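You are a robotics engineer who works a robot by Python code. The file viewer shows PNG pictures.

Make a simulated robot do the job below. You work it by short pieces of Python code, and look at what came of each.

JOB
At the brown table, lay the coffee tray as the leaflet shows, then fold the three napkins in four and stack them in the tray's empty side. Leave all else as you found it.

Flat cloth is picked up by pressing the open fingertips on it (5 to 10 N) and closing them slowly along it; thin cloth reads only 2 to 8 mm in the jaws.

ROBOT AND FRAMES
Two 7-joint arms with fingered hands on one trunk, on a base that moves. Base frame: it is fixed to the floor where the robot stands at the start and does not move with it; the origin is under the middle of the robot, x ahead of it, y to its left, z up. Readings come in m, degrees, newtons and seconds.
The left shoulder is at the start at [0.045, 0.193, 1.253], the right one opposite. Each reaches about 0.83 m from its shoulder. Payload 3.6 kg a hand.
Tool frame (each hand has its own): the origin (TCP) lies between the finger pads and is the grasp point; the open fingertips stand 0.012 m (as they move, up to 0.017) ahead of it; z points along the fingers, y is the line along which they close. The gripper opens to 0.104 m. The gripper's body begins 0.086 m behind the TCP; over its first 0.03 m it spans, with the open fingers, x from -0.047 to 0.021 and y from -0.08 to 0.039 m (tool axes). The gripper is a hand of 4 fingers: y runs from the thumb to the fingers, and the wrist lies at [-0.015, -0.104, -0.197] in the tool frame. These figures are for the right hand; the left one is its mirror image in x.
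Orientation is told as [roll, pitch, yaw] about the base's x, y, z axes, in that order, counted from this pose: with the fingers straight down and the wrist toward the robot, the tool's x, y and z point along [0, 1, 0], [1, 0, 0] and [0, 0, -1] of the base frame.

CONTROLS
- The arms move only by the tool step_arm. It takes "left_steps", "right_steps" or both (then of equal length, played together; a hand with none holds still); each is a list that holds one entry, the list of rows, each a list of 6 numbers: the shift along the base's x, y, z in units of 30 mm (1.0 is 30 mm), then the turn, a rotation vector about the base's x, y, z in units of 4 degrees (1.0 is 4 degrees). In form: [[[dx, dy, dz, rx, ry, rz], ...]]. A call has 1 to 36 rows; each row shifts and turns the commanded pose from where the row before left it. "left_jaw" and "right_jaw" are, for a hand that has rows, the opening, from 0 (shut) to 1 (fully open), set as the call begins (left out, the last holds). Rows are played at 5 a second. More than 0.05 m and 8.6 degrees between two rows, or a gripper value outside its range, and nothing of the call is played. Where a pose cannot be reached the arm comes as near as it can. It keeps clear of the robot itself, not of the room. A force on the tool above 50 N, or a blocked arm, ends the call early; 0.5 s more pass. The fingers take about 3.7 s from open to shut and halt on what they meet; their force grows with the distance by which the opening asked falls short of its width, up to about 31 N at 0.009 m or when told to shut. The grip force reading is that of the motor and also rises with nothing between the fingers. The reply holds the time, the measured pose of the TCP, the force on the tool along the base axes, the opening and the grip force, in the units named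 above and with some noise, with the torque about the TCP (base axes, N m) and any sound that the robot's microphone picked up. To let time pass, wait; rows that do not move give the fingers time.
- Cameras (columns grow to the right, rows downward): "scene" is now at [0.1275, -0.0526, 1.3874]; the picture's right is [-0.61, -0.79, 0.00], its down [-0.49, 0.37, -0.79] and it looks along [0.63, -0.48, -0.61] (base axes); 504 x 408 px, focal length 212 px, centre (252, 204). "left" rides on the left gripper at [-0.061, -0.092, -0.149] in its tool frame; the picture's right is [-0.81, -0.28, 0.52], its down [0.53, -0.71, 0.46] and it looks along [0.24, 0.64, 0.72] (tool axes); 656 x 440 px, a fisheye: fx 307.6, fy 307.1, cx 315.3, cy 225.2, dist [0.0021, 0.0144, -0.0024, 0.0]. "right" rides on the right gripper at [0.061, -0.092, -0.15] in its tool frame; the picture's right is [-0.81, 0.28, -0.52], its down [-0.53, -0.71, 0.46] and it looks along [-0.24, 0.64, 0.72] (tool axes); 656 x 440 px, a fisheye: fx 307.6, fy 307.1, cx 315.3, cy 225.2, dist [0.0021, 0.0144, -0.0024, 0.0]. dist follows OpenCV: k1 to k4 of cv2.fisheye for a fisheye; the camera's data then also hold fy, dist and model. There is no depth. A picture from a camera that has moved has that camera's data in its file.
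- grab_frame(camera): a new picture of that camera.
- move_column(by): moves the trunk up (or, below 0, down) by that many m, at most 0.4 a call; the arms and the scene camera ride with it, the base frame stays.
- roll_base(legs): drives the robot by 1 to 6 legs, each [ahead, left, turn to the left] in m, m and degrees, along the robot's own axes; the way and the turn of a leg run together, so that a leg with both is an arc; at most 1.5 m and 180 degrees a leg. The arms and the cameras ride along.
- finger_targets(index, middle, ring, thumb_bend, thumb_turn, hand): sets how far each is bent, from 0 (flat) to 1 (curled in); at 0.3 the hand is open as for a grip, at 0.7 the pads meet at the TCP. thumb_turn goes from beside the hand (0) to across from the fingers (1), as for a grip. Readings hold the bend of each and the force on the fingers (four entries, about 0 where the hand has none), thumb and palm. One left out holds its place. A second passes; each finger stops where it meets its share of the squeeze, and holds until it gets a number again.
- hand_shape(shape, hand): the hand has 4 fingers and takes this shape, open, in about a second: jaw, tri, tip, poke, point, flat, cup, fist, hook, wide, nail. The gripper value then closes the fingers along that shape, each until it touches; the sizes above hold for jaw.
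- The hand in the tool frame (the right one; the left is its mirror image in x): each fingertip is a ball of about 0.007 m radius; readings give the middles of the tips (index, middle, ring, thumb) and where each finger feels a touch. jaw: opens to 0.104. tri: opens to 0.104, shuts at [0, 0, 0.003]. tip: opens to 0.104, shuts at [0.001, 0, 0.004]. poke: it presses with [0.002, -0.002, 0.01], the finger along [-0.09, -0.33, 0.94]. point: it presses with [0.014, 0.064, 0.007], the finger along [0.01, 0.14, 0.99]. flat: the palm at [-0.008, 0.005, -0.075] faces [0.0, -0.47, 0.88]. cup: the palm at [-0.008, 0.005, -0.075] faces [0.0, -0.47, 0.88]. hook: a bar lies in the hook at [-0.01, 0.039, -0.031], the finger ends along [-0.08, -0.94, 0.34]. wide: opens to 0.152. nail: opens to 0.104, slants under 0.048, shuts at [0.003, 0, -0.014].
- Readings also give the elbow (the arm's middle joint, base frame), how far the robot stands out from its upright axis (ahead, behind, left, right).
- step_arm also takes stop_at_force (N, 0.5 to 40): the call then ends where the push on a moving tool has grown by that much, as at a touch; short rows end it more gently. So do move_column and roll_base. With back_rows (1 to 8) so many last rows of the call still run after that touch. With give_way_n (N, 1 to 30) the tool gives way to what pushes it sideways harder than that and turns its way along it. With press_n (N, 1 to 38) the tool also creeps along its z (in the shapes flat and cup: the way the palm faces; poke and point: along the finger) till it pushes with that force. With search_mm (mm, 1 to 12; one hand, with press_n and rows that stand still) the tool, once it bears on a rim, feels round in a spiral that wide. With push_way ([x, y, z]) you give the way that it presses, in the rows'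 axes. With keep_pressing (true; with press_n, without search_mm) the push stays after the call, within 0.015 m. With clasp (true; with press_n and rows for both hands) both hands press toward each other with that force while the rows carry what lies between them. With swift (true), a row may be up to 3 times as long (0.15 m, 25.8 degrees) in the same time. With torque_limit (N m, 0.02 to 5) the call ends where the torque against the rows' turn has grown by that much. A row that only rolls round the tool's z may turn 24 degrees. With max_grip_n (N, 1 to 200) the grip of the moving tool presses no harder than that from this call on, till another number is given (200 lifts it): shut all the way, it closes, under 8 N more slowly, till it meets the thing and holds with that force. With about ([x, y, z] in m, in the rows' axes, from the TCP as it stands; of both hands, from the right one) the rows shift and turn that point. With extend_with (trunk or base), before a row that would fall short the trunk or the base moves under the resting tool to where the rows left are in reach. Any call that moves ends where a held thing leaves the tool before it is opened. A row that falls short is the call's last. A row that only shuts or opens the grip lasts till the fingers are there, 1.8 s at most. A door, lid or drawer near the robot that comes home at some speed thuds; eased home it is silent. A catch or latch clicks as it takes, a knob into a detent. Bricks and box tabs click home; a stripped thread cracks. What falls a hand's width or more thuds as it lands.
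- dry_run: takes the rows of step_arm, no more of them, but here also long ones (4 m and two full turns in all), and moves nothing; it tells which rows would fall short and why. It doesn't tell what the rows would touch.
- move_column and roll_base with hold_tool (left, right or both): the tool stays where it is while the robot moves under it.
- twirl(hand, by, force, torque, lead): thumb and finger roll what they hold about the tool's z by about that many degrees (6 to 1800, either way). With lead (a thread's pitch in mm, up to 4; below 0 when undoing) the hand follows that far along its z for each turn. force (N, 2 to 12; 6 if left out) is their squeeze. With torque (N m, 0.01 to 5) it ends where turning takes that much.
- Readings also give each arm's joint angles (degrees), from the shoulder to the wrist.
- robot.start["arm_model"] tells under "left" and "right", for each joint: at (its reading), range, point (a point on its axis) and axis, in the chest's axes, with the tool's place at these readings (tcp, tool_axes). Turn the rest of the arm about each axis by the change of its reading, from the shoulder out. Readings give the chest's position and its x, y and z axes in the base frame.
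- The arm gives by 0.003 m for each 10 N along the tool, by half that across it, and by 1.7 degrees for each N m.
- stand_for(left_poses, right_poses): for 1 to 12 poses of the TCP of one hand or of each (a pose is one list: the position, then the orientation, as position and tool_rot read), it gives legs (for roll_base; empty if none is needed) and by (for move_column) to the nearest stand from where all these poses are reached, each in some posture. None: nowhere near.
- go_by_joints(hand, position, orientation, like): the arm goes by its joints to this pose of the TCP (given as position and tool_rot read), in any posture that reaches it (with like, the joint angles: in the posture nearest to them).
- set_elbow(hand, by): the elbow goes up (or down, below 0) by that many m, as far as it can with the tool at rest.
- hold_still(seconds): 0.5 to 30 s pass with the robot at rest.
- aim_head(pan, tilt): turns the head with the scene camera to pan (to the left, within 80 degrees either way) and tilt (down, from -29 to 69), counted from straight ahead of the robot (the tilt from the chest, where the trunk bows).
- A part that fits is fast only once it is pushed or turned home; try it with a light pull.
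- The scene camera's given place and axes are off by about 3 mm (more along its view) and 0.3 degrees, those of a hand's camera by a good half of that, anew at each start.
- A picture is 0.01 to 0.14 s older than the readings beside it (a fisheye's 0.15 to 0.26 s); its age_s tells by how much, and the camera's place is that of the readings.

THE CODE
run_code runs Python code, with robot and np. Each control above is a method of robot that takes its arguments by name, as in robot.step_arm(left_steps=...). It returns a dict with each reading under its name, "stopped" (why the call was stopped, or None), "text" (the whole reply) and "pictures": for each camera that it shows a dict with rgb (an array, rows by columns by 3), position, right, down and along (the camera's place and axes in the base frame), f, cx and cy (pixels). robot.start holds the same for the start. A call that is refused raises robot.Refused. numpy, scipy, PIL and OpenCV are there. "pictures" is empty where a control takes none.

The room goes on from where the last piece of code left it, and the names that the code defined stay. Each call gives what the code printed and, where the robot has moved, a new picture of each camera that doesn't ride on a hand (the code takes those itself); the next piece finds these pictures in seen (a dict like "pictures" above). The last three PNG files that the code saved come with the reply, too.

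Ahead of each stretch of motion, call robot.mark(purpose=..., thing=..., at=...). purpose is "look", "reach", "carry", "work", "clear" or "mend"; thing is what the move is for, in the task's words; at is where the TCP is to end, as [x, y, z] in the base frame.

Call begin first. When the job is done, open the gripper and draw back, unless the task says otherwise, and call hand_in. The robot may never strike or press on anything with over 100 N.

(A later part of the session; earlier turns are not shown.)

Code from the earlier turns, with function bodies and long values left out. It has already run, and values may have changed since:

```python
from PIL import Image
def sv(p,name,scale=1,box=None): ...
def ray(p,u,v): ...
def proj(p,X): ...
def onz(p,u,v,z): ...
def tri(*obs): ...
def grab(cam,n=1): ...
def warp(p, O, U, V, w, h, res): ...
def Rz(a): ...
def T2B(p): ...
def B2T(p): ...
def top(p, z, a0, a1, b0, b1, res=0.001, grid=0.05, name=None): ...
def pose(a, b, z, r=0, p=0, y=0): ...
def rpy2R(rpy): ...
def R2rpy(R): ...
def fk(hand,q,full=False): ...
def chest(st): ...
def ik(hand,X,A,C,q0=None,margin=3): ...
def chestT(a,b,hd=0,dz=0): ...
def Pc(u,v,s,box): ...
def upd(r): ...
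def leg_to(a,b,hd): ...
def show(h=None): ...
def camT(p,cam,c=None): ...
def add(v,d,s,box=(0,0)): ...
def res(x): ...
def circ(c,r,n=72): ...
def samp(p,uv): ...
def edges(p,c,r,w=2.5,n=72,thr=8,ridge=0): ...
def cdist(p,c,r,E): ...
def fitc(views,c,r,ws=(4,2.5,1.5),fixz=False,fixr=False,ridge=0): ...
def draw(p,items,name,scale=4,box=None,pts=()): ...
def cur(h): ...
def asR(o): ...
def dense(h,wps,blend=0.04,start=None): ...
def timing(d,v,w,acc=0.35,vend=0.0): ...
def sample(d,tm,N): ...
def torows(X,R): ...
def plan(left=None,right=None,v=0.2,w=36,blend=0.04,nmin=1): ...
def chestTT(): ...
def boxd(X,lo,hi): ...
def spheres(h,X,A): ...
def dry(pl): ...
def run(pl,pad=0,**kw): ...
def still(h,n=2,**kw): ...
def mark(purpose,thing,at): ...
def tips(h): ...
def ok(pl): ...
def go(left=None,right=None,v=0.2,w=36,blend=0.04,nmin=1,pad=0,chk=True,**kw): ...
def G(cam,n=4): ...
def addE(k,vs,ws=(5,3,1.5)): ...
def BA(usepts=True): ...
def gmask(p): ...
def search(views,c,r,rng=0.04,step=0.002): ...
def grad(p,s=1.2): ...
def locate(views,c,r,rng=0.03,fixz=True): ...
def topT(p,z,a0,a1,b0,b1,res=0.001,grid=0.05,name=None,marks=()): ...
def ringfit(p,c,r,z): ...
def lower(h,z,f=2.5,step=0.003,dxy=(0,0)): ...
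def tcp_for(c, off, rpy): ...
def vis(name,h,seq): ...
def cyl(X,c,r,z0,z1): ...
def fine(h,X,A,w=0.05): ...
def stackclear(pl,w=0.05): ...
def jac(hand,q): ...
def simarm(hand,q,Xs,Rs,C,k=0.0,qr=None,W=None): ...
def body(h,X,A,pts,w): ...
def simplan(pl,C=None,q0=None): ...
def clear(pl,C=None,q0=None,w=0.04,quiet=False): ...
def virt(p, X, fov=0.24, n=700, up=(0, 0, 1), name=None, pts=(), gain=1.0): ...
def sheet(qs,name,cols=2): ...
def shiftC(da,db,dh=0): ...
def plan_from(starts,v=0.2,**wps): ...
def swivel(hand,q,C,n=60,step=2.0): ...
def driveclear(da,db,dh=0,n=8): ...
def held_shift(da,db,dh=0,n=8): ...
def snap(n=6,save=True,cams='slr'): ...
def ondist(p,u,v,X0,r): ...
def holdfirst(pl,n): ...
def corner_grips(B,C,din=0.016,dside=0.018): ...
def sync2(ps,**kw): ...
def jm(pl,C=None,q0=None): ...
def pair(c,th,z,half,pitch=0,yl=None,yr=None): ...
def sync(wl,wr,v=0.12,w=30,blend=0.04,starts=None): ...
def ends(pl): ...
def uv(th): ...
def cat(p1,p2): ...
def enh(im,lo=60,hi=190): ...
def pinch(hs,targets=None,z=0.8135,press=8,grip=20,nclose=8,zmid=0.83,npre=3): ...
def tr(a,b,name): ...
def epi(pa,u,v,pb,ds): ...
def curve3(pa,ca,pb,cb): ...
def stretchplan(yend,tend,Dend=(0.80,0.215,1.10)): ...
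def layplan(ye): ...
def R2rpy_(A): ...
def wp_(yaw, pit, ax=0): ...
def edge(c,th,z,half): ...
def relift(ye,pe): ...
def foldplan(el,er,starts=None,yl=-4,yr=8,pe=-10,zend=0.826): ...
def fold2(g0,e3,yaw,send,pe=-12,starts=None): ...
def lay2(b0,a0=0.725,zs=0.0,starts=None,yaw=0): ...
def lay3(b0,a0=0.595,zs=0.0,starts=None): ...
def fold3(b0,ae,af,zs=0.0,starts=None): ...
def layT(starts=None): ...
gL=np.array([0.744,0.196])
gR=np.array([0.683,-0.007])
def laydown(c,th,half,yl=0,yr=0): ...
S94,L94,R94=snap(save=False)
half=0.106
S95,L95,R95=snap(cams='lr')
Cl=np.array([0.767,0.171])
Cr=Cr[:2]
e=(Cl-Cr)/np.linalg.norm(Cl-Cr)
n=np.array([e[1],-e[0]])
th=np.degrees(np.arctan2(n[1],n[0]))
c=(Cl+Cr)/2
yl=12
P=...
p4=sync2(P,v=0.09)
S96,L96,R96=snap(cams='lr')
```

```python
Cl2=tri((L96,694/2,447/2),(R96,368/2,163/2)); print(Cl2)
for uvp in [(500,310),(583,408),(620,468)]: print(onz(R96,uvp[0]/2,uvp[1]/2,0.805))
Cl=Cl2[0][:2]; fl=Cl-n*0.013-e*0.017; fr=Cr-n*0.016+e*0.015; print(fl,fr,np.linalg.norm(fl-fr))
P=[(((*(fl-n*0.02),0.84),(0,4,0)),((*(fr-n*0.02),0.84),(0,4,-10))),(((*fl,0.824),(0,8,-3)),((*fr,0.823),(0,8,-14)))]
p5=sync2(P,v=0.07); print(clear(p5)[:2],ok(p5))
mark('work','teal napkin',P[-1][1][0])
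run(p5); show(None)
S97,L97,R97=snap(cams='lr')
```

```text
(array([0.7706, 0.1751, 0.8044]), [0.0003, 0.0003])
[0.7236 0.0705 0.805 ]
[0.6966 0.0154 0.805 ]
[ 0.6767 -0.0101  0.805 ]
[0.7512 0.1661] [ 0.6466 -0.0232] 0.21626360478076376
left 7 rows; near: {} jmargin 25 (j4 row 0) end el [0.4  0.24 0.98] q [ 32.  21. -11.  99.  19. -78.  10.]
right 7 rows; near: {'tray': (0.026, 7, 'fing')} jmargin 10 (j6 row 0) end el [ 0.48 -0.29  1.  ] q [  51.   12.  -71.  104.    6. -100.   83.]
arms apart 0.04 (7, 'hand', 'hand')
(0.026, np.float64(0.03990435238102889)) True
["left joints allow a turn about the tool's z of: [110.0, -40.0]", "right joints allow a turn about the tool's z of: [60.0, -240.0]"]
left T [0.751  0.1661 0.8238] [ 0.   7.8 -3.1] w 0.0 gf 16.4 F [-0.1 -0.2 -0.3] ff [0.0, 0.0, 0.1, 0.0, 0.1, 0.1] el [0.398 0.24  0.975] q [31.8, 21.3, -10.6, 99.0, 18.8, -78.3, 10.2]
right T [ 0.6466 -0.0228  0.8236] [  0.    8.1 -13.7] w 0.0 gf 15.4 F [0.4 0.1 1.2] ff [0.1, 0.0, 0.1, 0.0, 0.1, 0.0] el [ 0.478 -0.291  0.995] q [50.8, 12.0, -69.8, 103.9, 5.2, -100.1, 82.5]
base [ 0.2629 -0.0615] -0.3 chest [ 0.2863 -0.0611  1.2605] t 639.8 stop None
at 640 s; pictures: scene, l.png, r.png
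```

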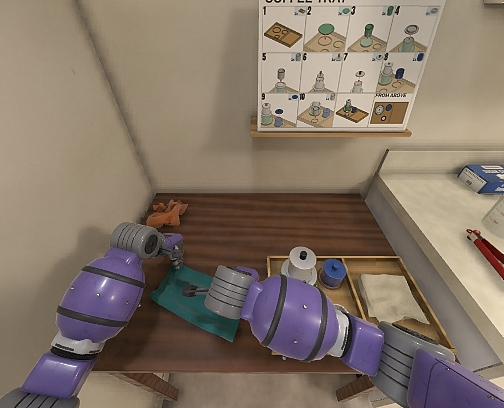

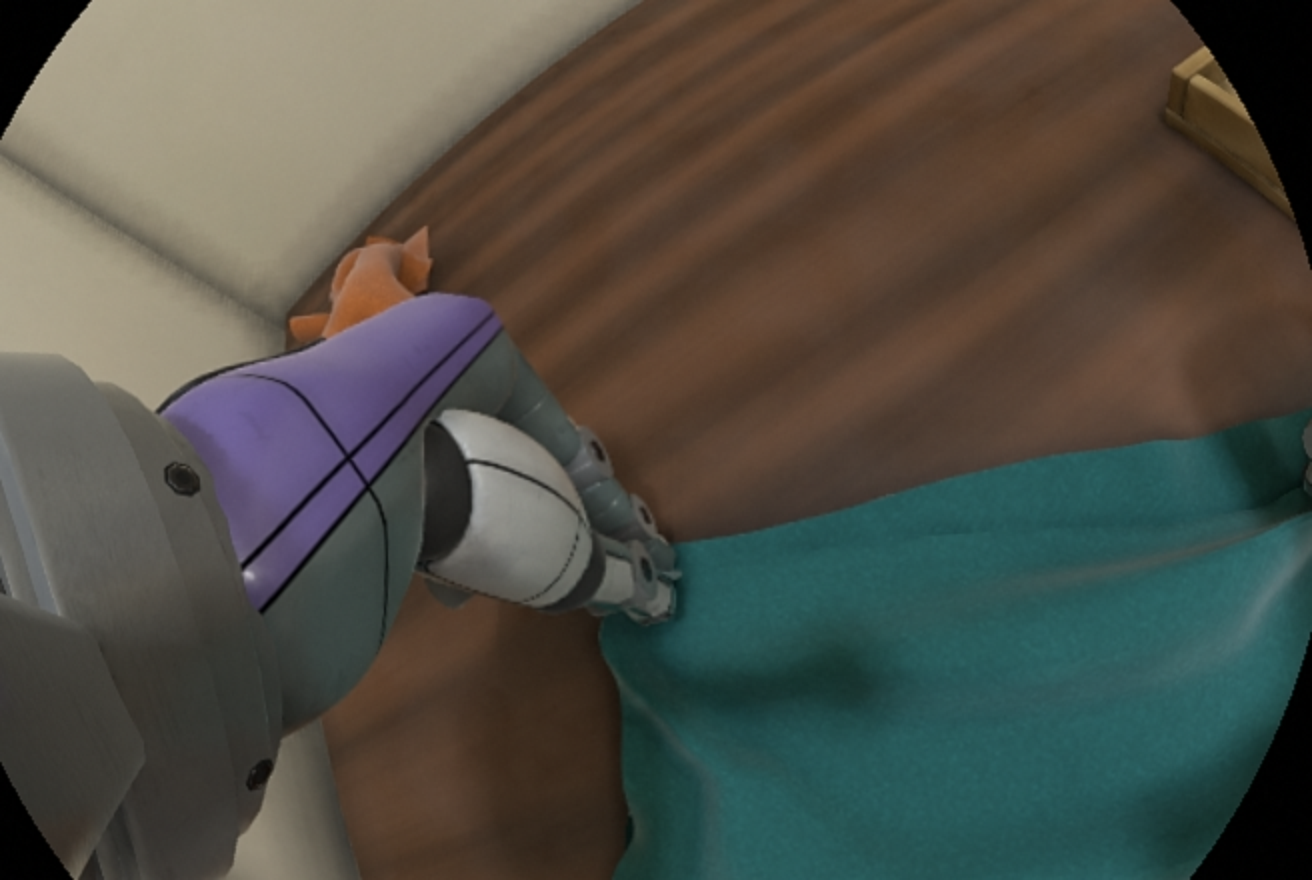

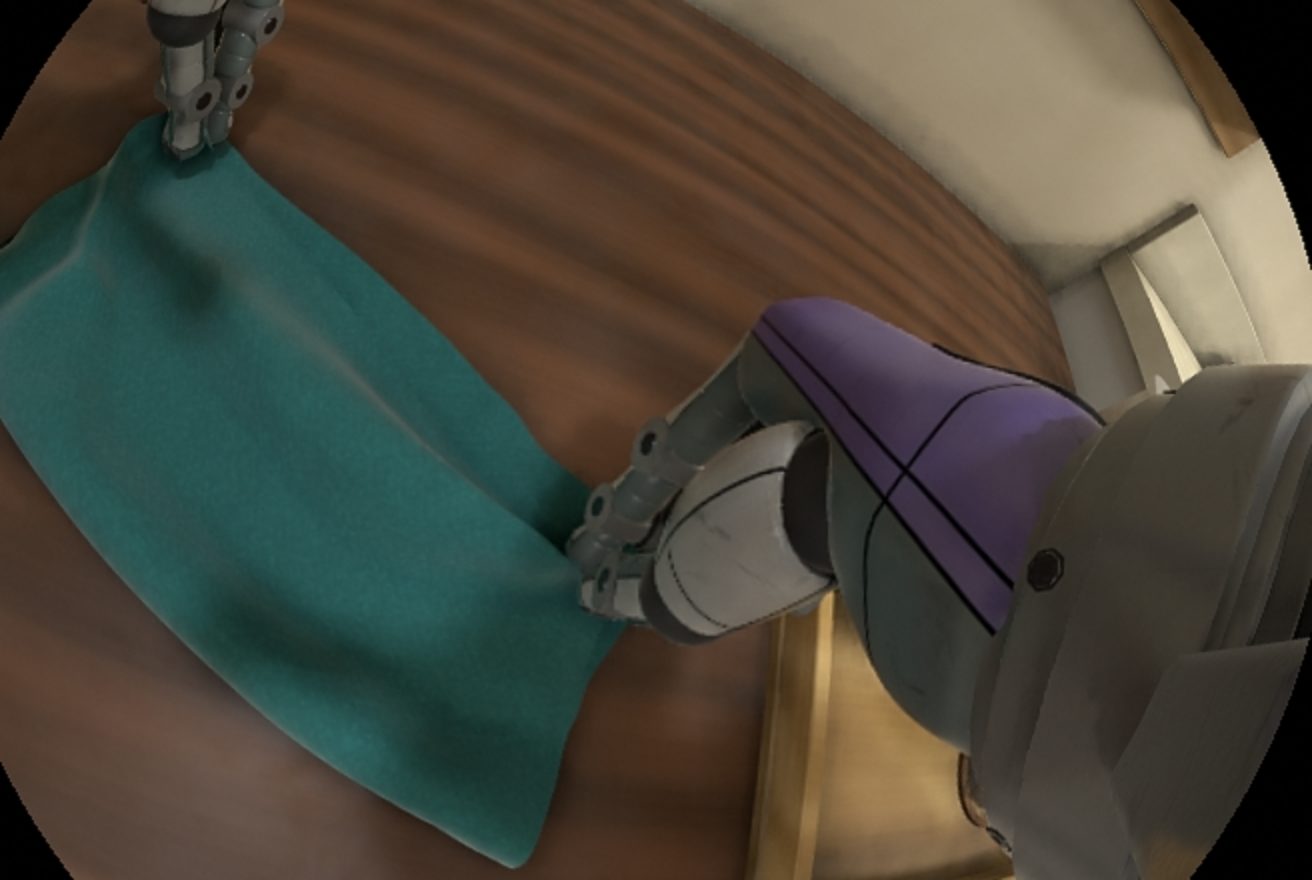

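```python
gC=c-n*0.062+np.array([0.002,0.002]); print(gC)
mark('clear','teal napkin',(0.53,0.25,0.86))
still('both',3,left_jaw=0.28,right_jaw=0.28)
pl=sync([((*(fl+n*0.004),0.865),(0,4,0)),((0.67,0.215,0.89),(0,0,10)),((0.56,0.25,0.865),(0,0,14)),((0.535,0.255,0.848),(0,0,14))],
        [((*(fr+n*0.004),0.865),(0,4,-12)),((0.652,0.0,0.895),(0,0,10)),((0.657,0.06,0.895),(0,0,42)),((*gC,0.875),(0,0,62))],v=0.13,w=40)
print(clear(pl,w=0.09)[:2],ok(pl))
mark('reach','teal napkin',(*gC,0.815))
run(pl); show(None)
S98,L98,R98=snap(cams='lr')
a=topT(R98,0.806,0.50,0.82,-0.08,0.28,res=0.0005);b=topT(L98,0.806,0.50,0.82,-0.08,0.28,res=0.0005); Image.fromarray(np.hstack([a,b])).save('a.png')
```

```text
[0.6575 0.0945]
['left_mean force: [-0.18, -0.2, -0.41]', 'right_mean force: [0.25, -0.04, 0.31]', "left joints allow a turn about the tool's z of: [110.0, -40.0]", "right joints allow a turn about the tool's z of: [60.0, -240.0]"] None
left 15 rows; near: {} jmargin 5 (j4 row 13) end el [0.14 0.26 1.02] q [-21.  22.  18. 138.  16. -66.  21.]
right 15 rows; near: {'tray': (0.024, 0, 'fing')} jmargin 11 (j6 row 3) end el [ 0.55 -0.29  1.06] q [ 71.  11. -80.  97.  40. -60.  22.]
arms apart 0.035 (5, 'hand', 'hand')
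(0.024, np.float64(0.03535583214923954)) True
["left joints allow a turn about the tool's z of: [250.0, -40.0]", "right joints allow a turn about the tool's z of: [100.0, -100.0]"]
left T [0.5353 0.2556 0.8479] [-0.2  0.  14.1] w 0.0299 gf 0.0 F [ 0.2  0.1 -0.1] ff [0.0, 0.0, 0.0, 0.1, 0.1, 0.0] el [0.142 0.257 1.018] q [-21.0, 22.1, 18.1, 138.3, 16.4, -65.5, 20.9]
right T [0.6578 0.0943 0.8754] [ 0.   0.1 61.9] w 0.0284 gf 0.1 F [ 0.5 -0.1  0.1] ff [0.0, 0.0, 0.1, 0.0, 0.1, 0.1] el [ 0.553 -0.286  1.065] q [70.8, 11.2, -80.3, 97.0, 39.9, -60.3, 21.9]
base [ 0.2629 -0.0615] -0.3 chest [ 0.2863 -0.0611  1.2607] t 644.8 stop None
at 645 s; pictures: scene, l.png, r.png, a.png
```

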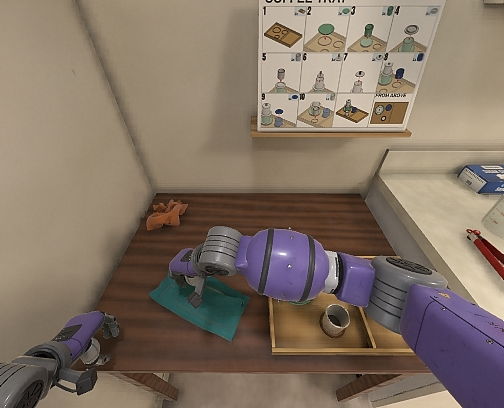

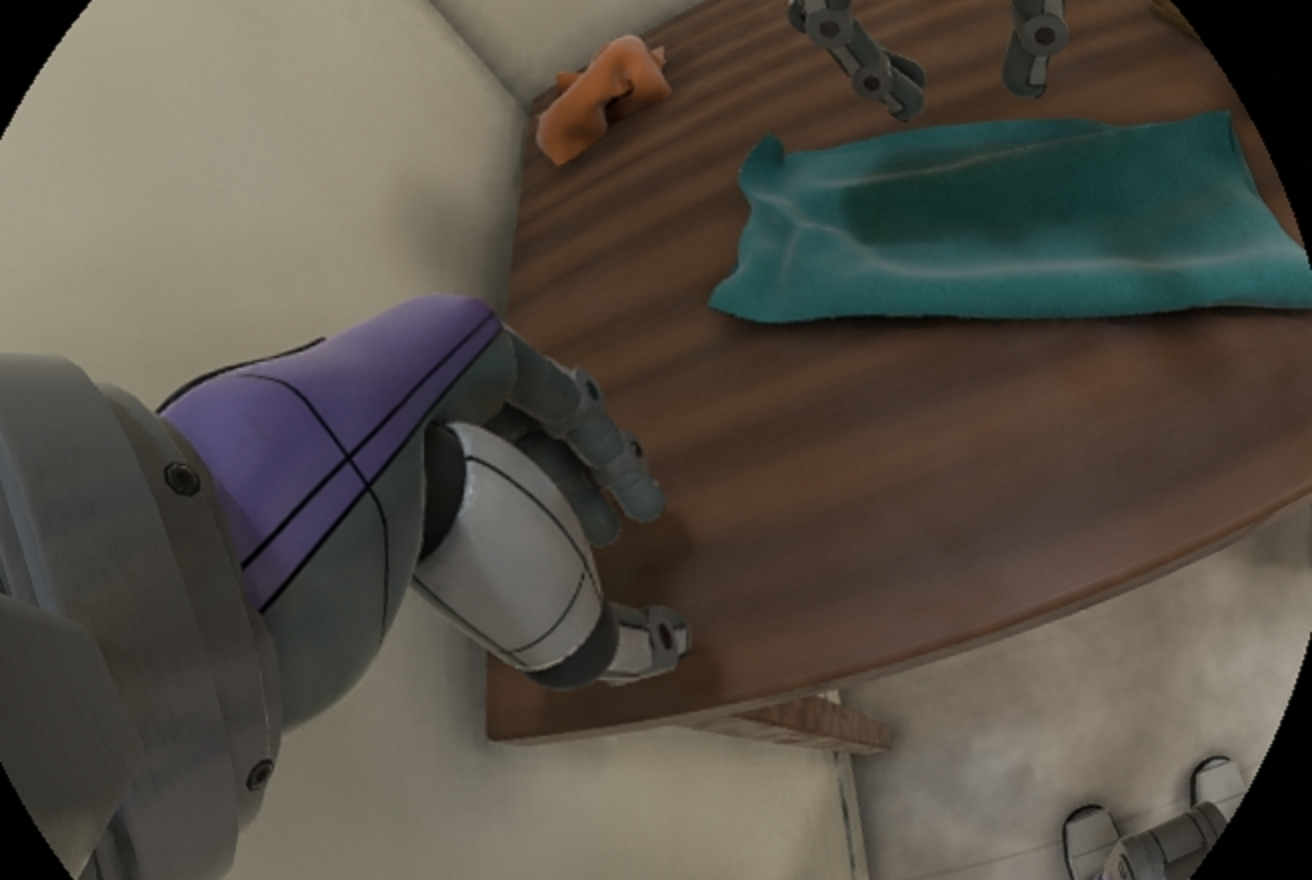

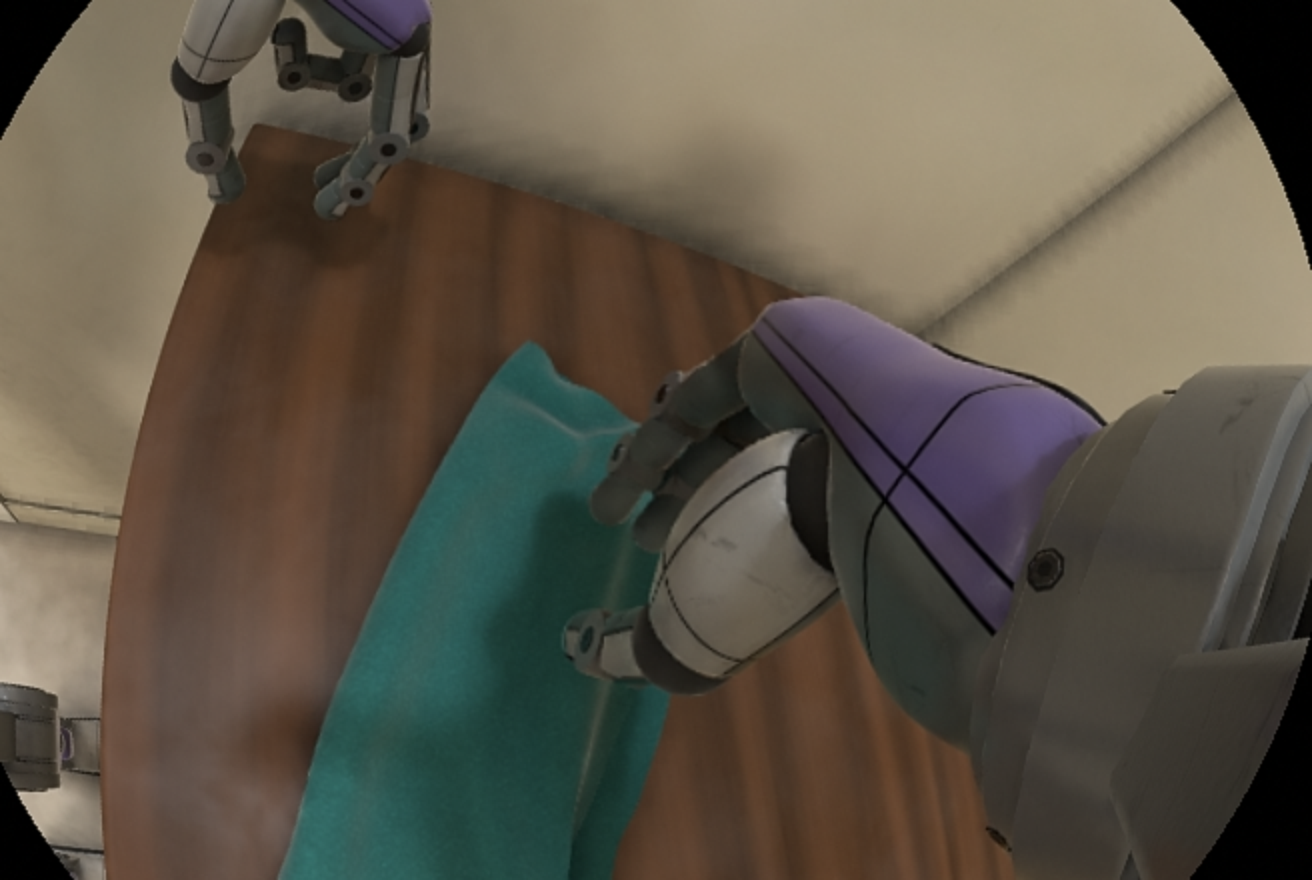

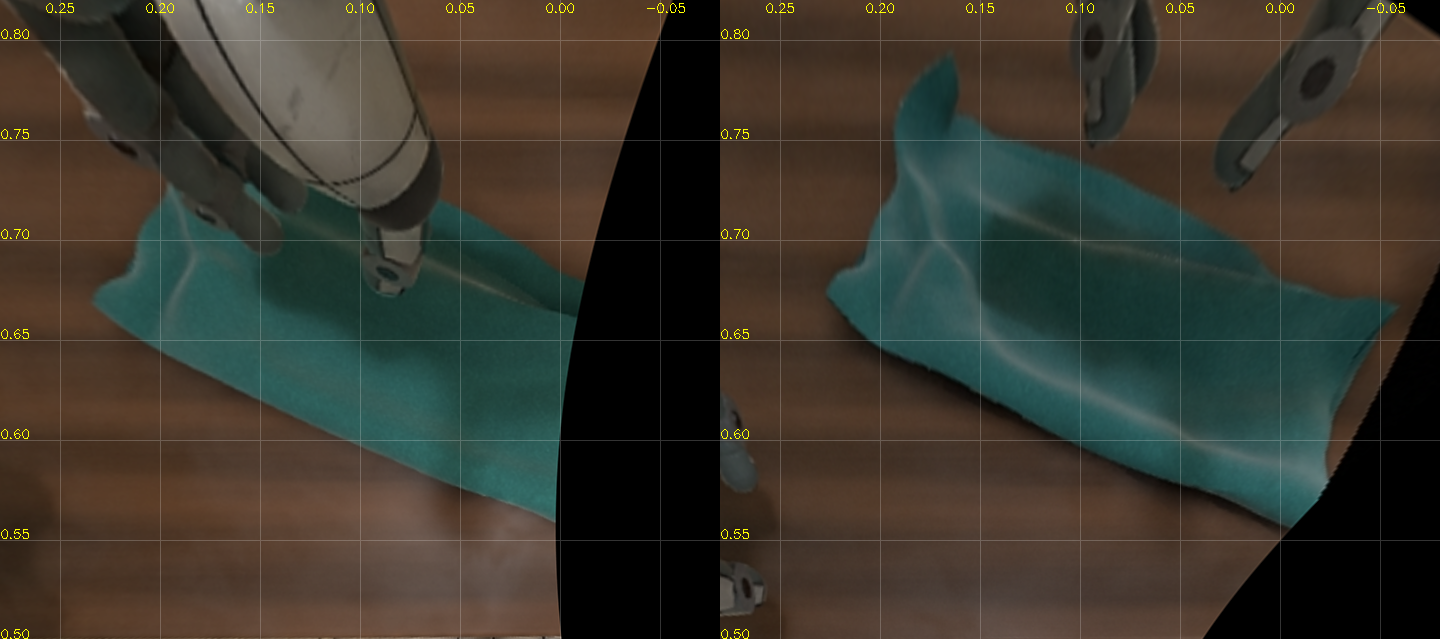

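```python
X1=(0.635,-0.01,0.81)
vs=virt(S98,X1,0.18,800,gain=1.5); vl=virt(L98,X1,0.18,800,gain=1.5)
Image.fromarray(np.hstack([vs['show'],vl['show']])).save('a.png')
topT(S98,0.806,0.50,0.82,-0.08,0.28,res=0.0004,name='b.png');
```

```text
at 645 s; pictures: a.png, b.png
```

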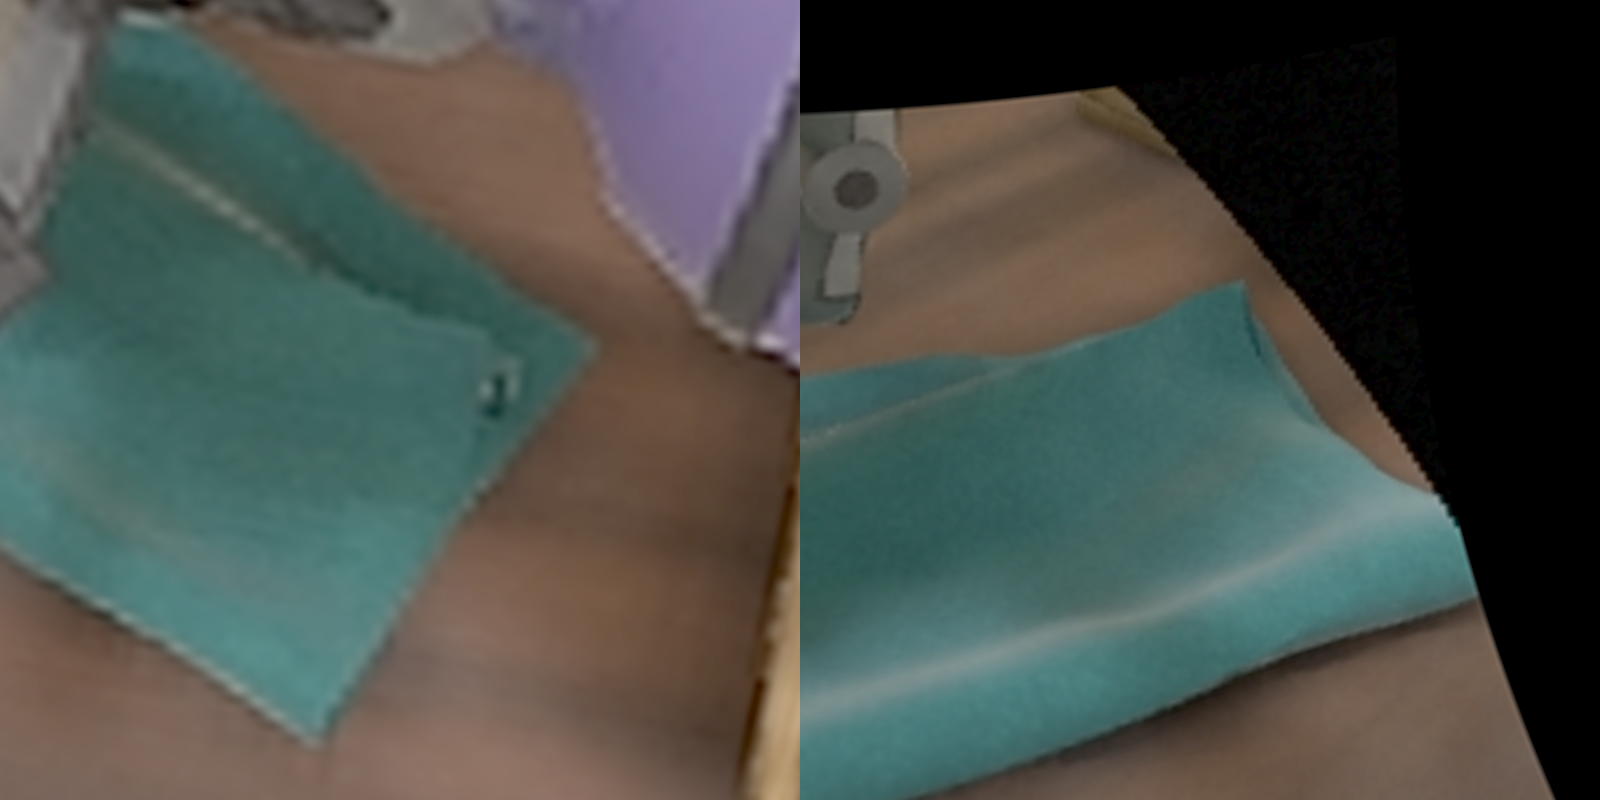

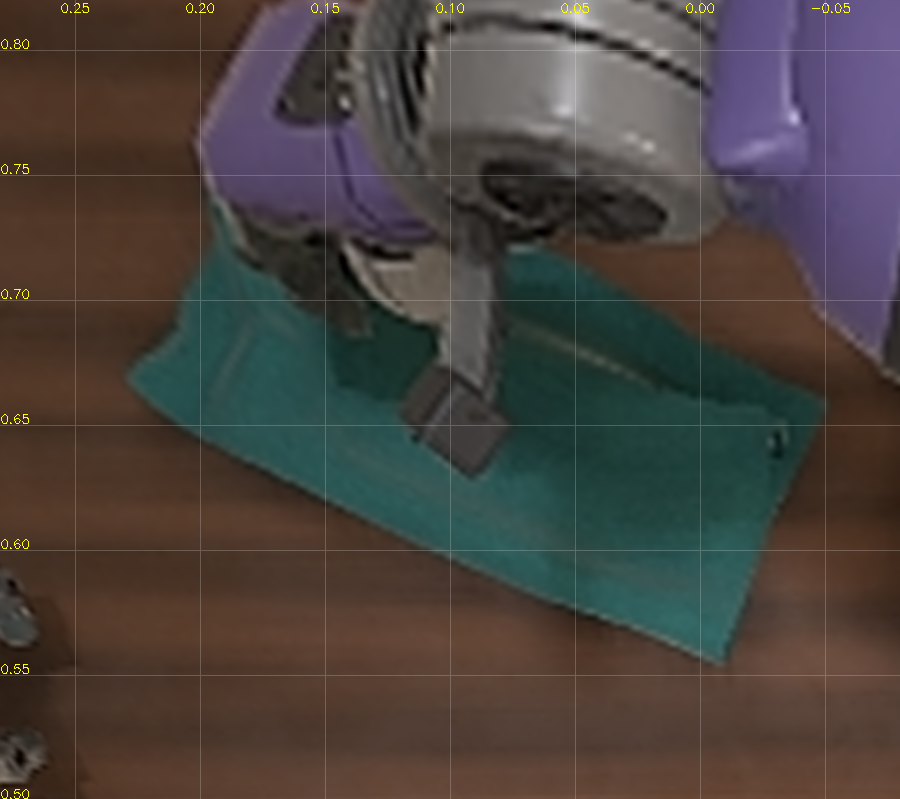

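```python
gC=np.array([0.661,0.087])
mark('reach','teal napkin',(*gC,0.815))
pl=sync(None,[((*gC,0.845),(0,0,64)),((*gC,0.8165),(0,0,64))],v=0.045,blend=0.01)
run(pl,right_jaw=0.7); still('right',3,press_n=7); show('right'); print(tips('right').round(3))
S99,L99,R99=snap(save=False)
mark('work','teal napkin',(*gC,0.815))
still('right',16,press_n=7,right_jaw=0,max_grip_n=10); show('right'); print(tips('right').round(3))
S100,L100,R100=snap(cams='r')
Image.fromarray(np.hstack([virt(L99,(*gC,0.82),0.3,800,gain=1.4)['show'],virt(L100,(*gC,0.82),0.3,800,gain=1.4)['show']])).save('a.png')
```

```text
["right joints allow a turn about the tool's z of: [100.0, -90.0]"]
['left_mean force: [0.2, -0.06, -0.15]', 'right_mean force: [0.19, -0.51, 3.47]', "right joints allow a turn about the tool's z of: [100.0, -90.0]"] None
right T [0.6614 0.0877 0.8119] [ 0.  -0.3 63.9] w 0.0739 gf 0.1 F [ 0.3 -1.   7.7] ff [0.1, 0.1, 0.1, 0.0, 0.0, 0.1] el [ 0.537 -0.285  1.045] q [66.0, 11.2, -82.6, 88.1, 39.0, -50.3, 15.2]
base [ 0.2629 -0.0615] -0.3 chest [ 0.2858 -0.0614  1.2608] t 647.8 stop None
[[0.672 0.13  0.808]
 [0.688 0.122 0.809]
 [0.68  0.07  0.867]
 [0.641 0.047 0.809]]
['left_mean force: [0.18, -0.05, -0.15]', 'right_mean force: [0.24, 0.27, 7.12]', "right joints allow a turn about the tool's z of: [100.0, -90.0]"] None
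right T [0.6614 0.0877 0.8139] [ 0.1 -0.1 63.9] w 0.0 gf 9.5 F [0.  1.3 5.7] ff [0.0, 0.1, 0.1, 0.0, 0.1, 0.1] el [ 0.537 -0.285  1.045] q [66.2, 11.2, -82.4, 88.4, 39.4, -50.9, 15.1]
base [ 0.2629 -0.0615] -0.3 chest [ 0.2861 -0.0611  1.2607] t 654.4 stop None
[[0.654 0.091 0.811]
 [0.671 0.087 0.809]
 [0.683 0.074 0.879]
 [0.656 0.075 0.811]]
at 654 s; pictures: scene, r.png, a.png
```

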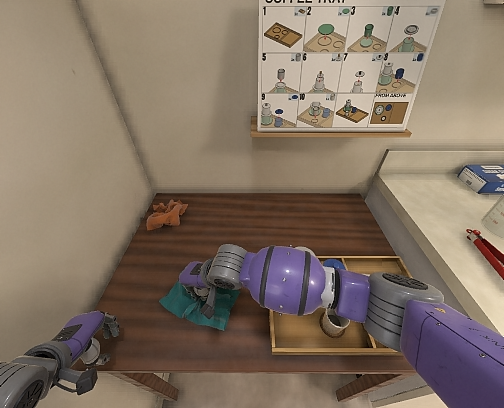

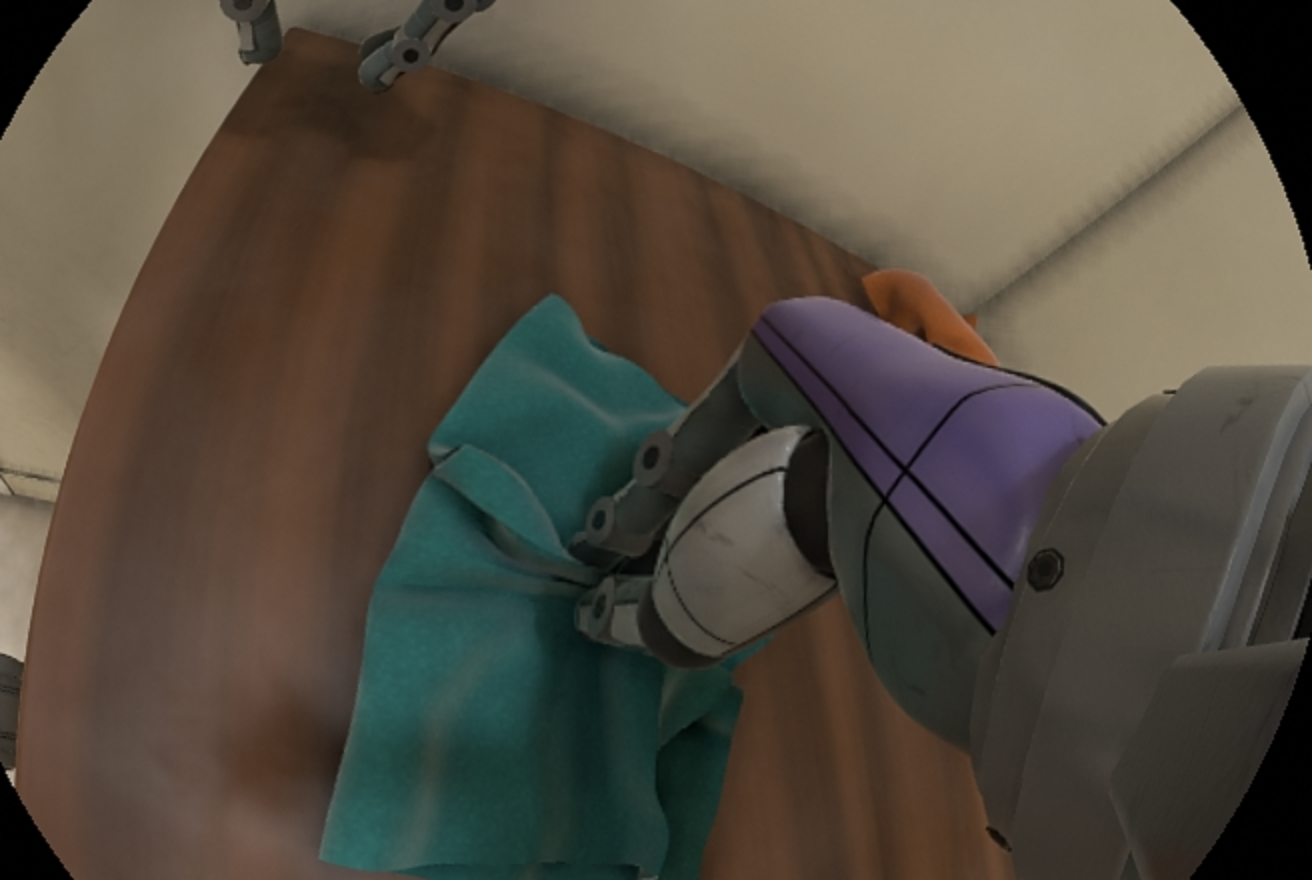

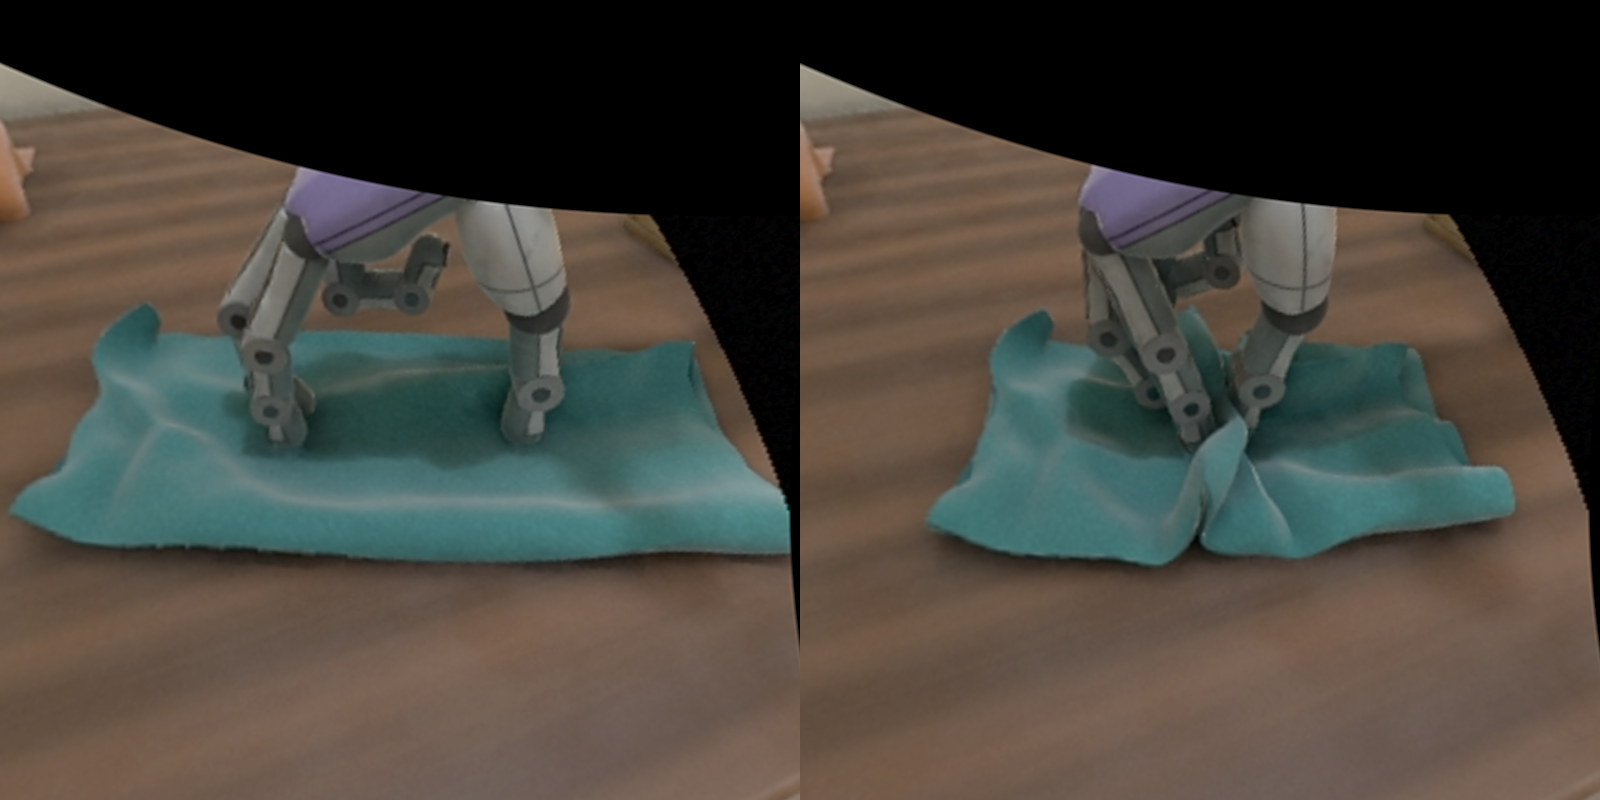

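```python
mark('work','teal napkin',(*gC,0.95))
run(sync(None,[((*gC,0.855),None)],v=0.04)); show('right')
S101,L101,R101=snap(cams='r')
Image.fromarray(np.hstack([virt(L101,(*gC,0.83),0.26,800,gain=1.4)['show'],virt(S101,(*gC,0.83),0.26,800,gain=1.4)['show']])).save('a.png')
```

```text
["right joints allow a turn about the tool's z of: [100.0, -100.0]"]
right T [0.6612 0.0857 0.8517] [ 0.   0.1 63.9] w 0.0 gf 10.3 F [ 0.4 -0.1 -0.2] ff [0.0, 0.0, 0.0, 0.0, 0.1, 0.1] el [ 0.546 -0.292  1.057] q [68.8, 12.3, -80.5, 94.2, 40.9, -56.4, 16.8]
base [ 0.2629 -0.0615] -0.3 chest [ 0.2863 -0.0611  1.2607] t 656.1 stop None
at 656 s; pictures: scene, r.png, a.png
```

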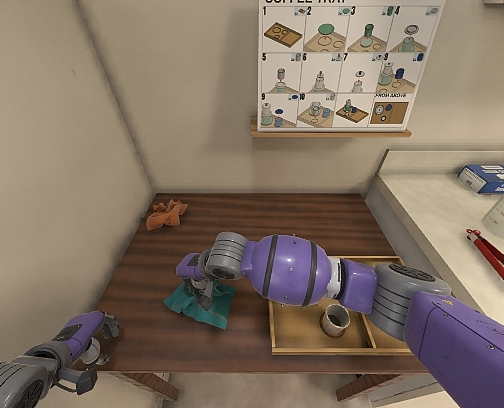

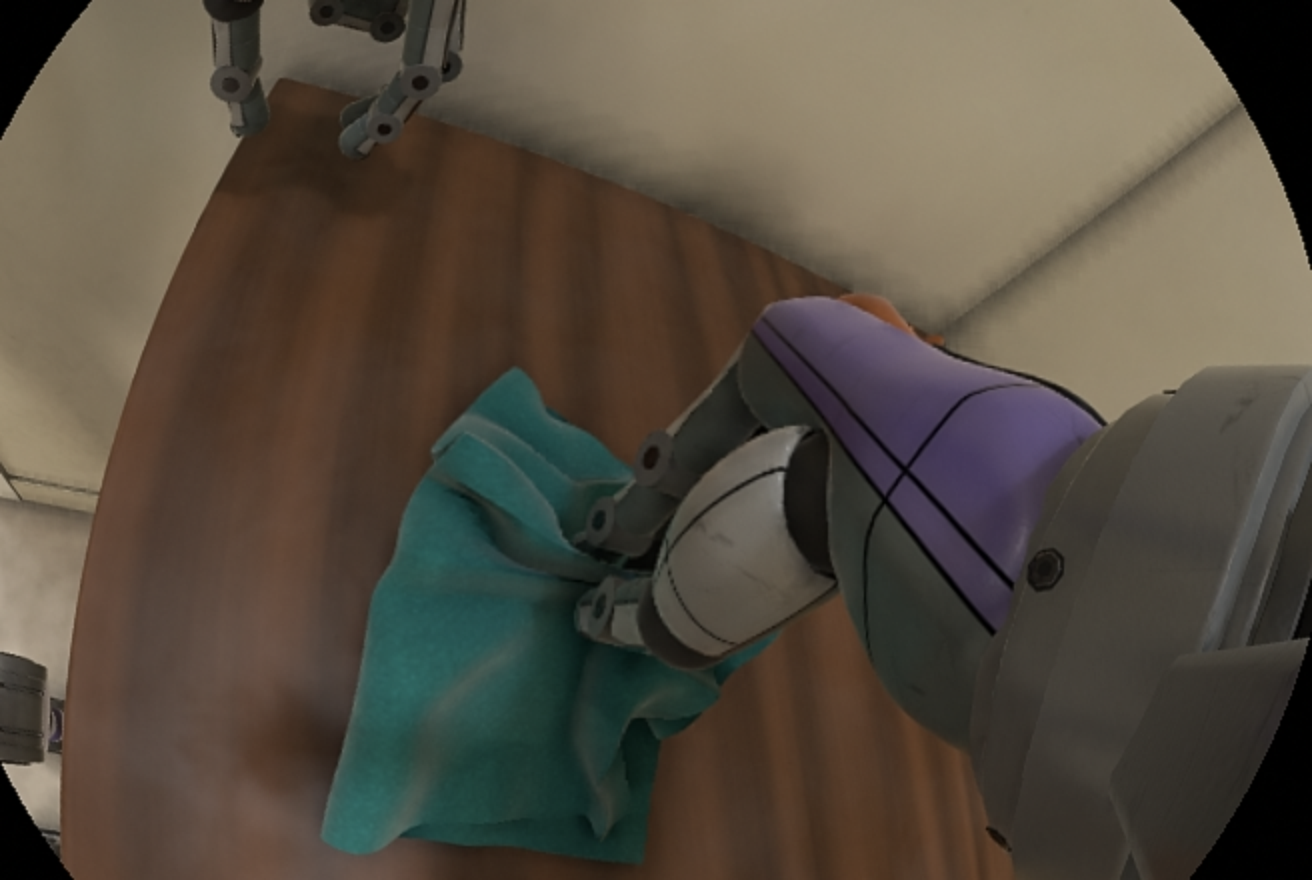

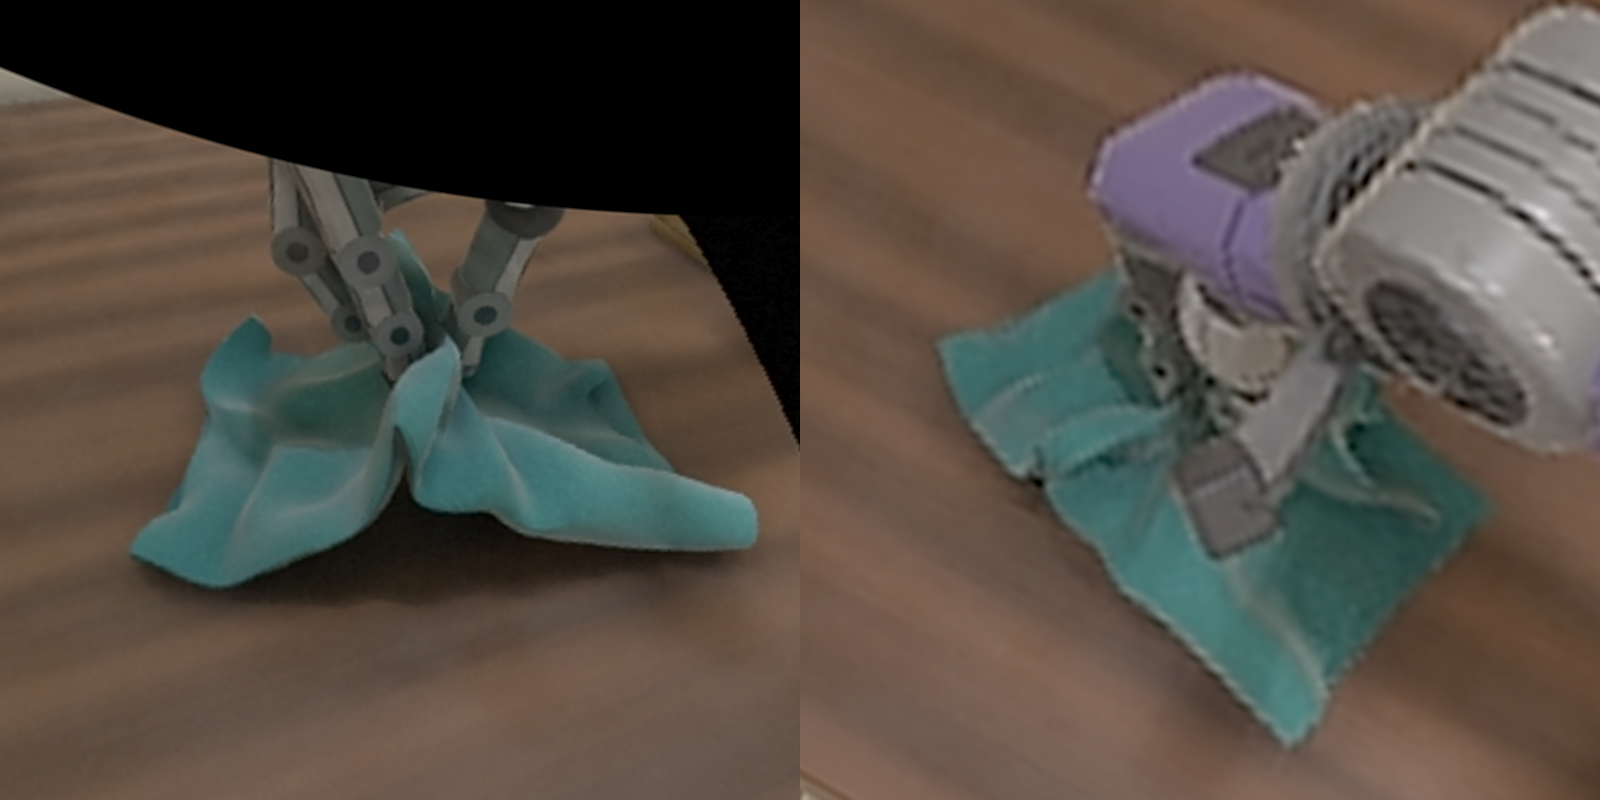

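```python
pl=sync(None,[((0.665,0.086,0.89),None),((0.685,0.085,0.935),(0,0,60))],v=0.06); print(clear(pl)[:2])
run(pl); show('right')
S102,L102,R102=snap(cams='r')
X=(0.685,0.085,0.88)
Image.fromarray(np.hstack([virt(L102,X,0.26,800,gain=1.4)['show'],virt(S102,X,0.26,800,gain=1.4)['show']])).save('a.png')
```

```text
right 9 rows; near: {} jmargin 35 (j2 row 9) end el [ 0.57 -0.29  1.09] q [ 76.  12. -75.  99.  46. -66.  21.]
(0.065, np.float64(0.1195227801590662))
["right joints allow a turn about the tool's z of: [80.0, -110.0]"]
right T [0.6845 0.0854 0.9354] [ 0.1  0.  60. ] w 0.0 gf 9.7 F [ 0.4 -0.2 -0.3] ff [0.1, 0.1, 0.0, 0.1, 0.0, 0.0] el [ 0.572 -0.29   1.093] q [76.6, 11.9, -75.3, 99.2, 46.2, -66.2, 21.8]
base [ 0.2629 -0.0615] -0.3 chest [ 0.2865 -0.0611  1.2601] t 658.3 stop None
at 659 s; pictures: scene, r.png, a.png
```

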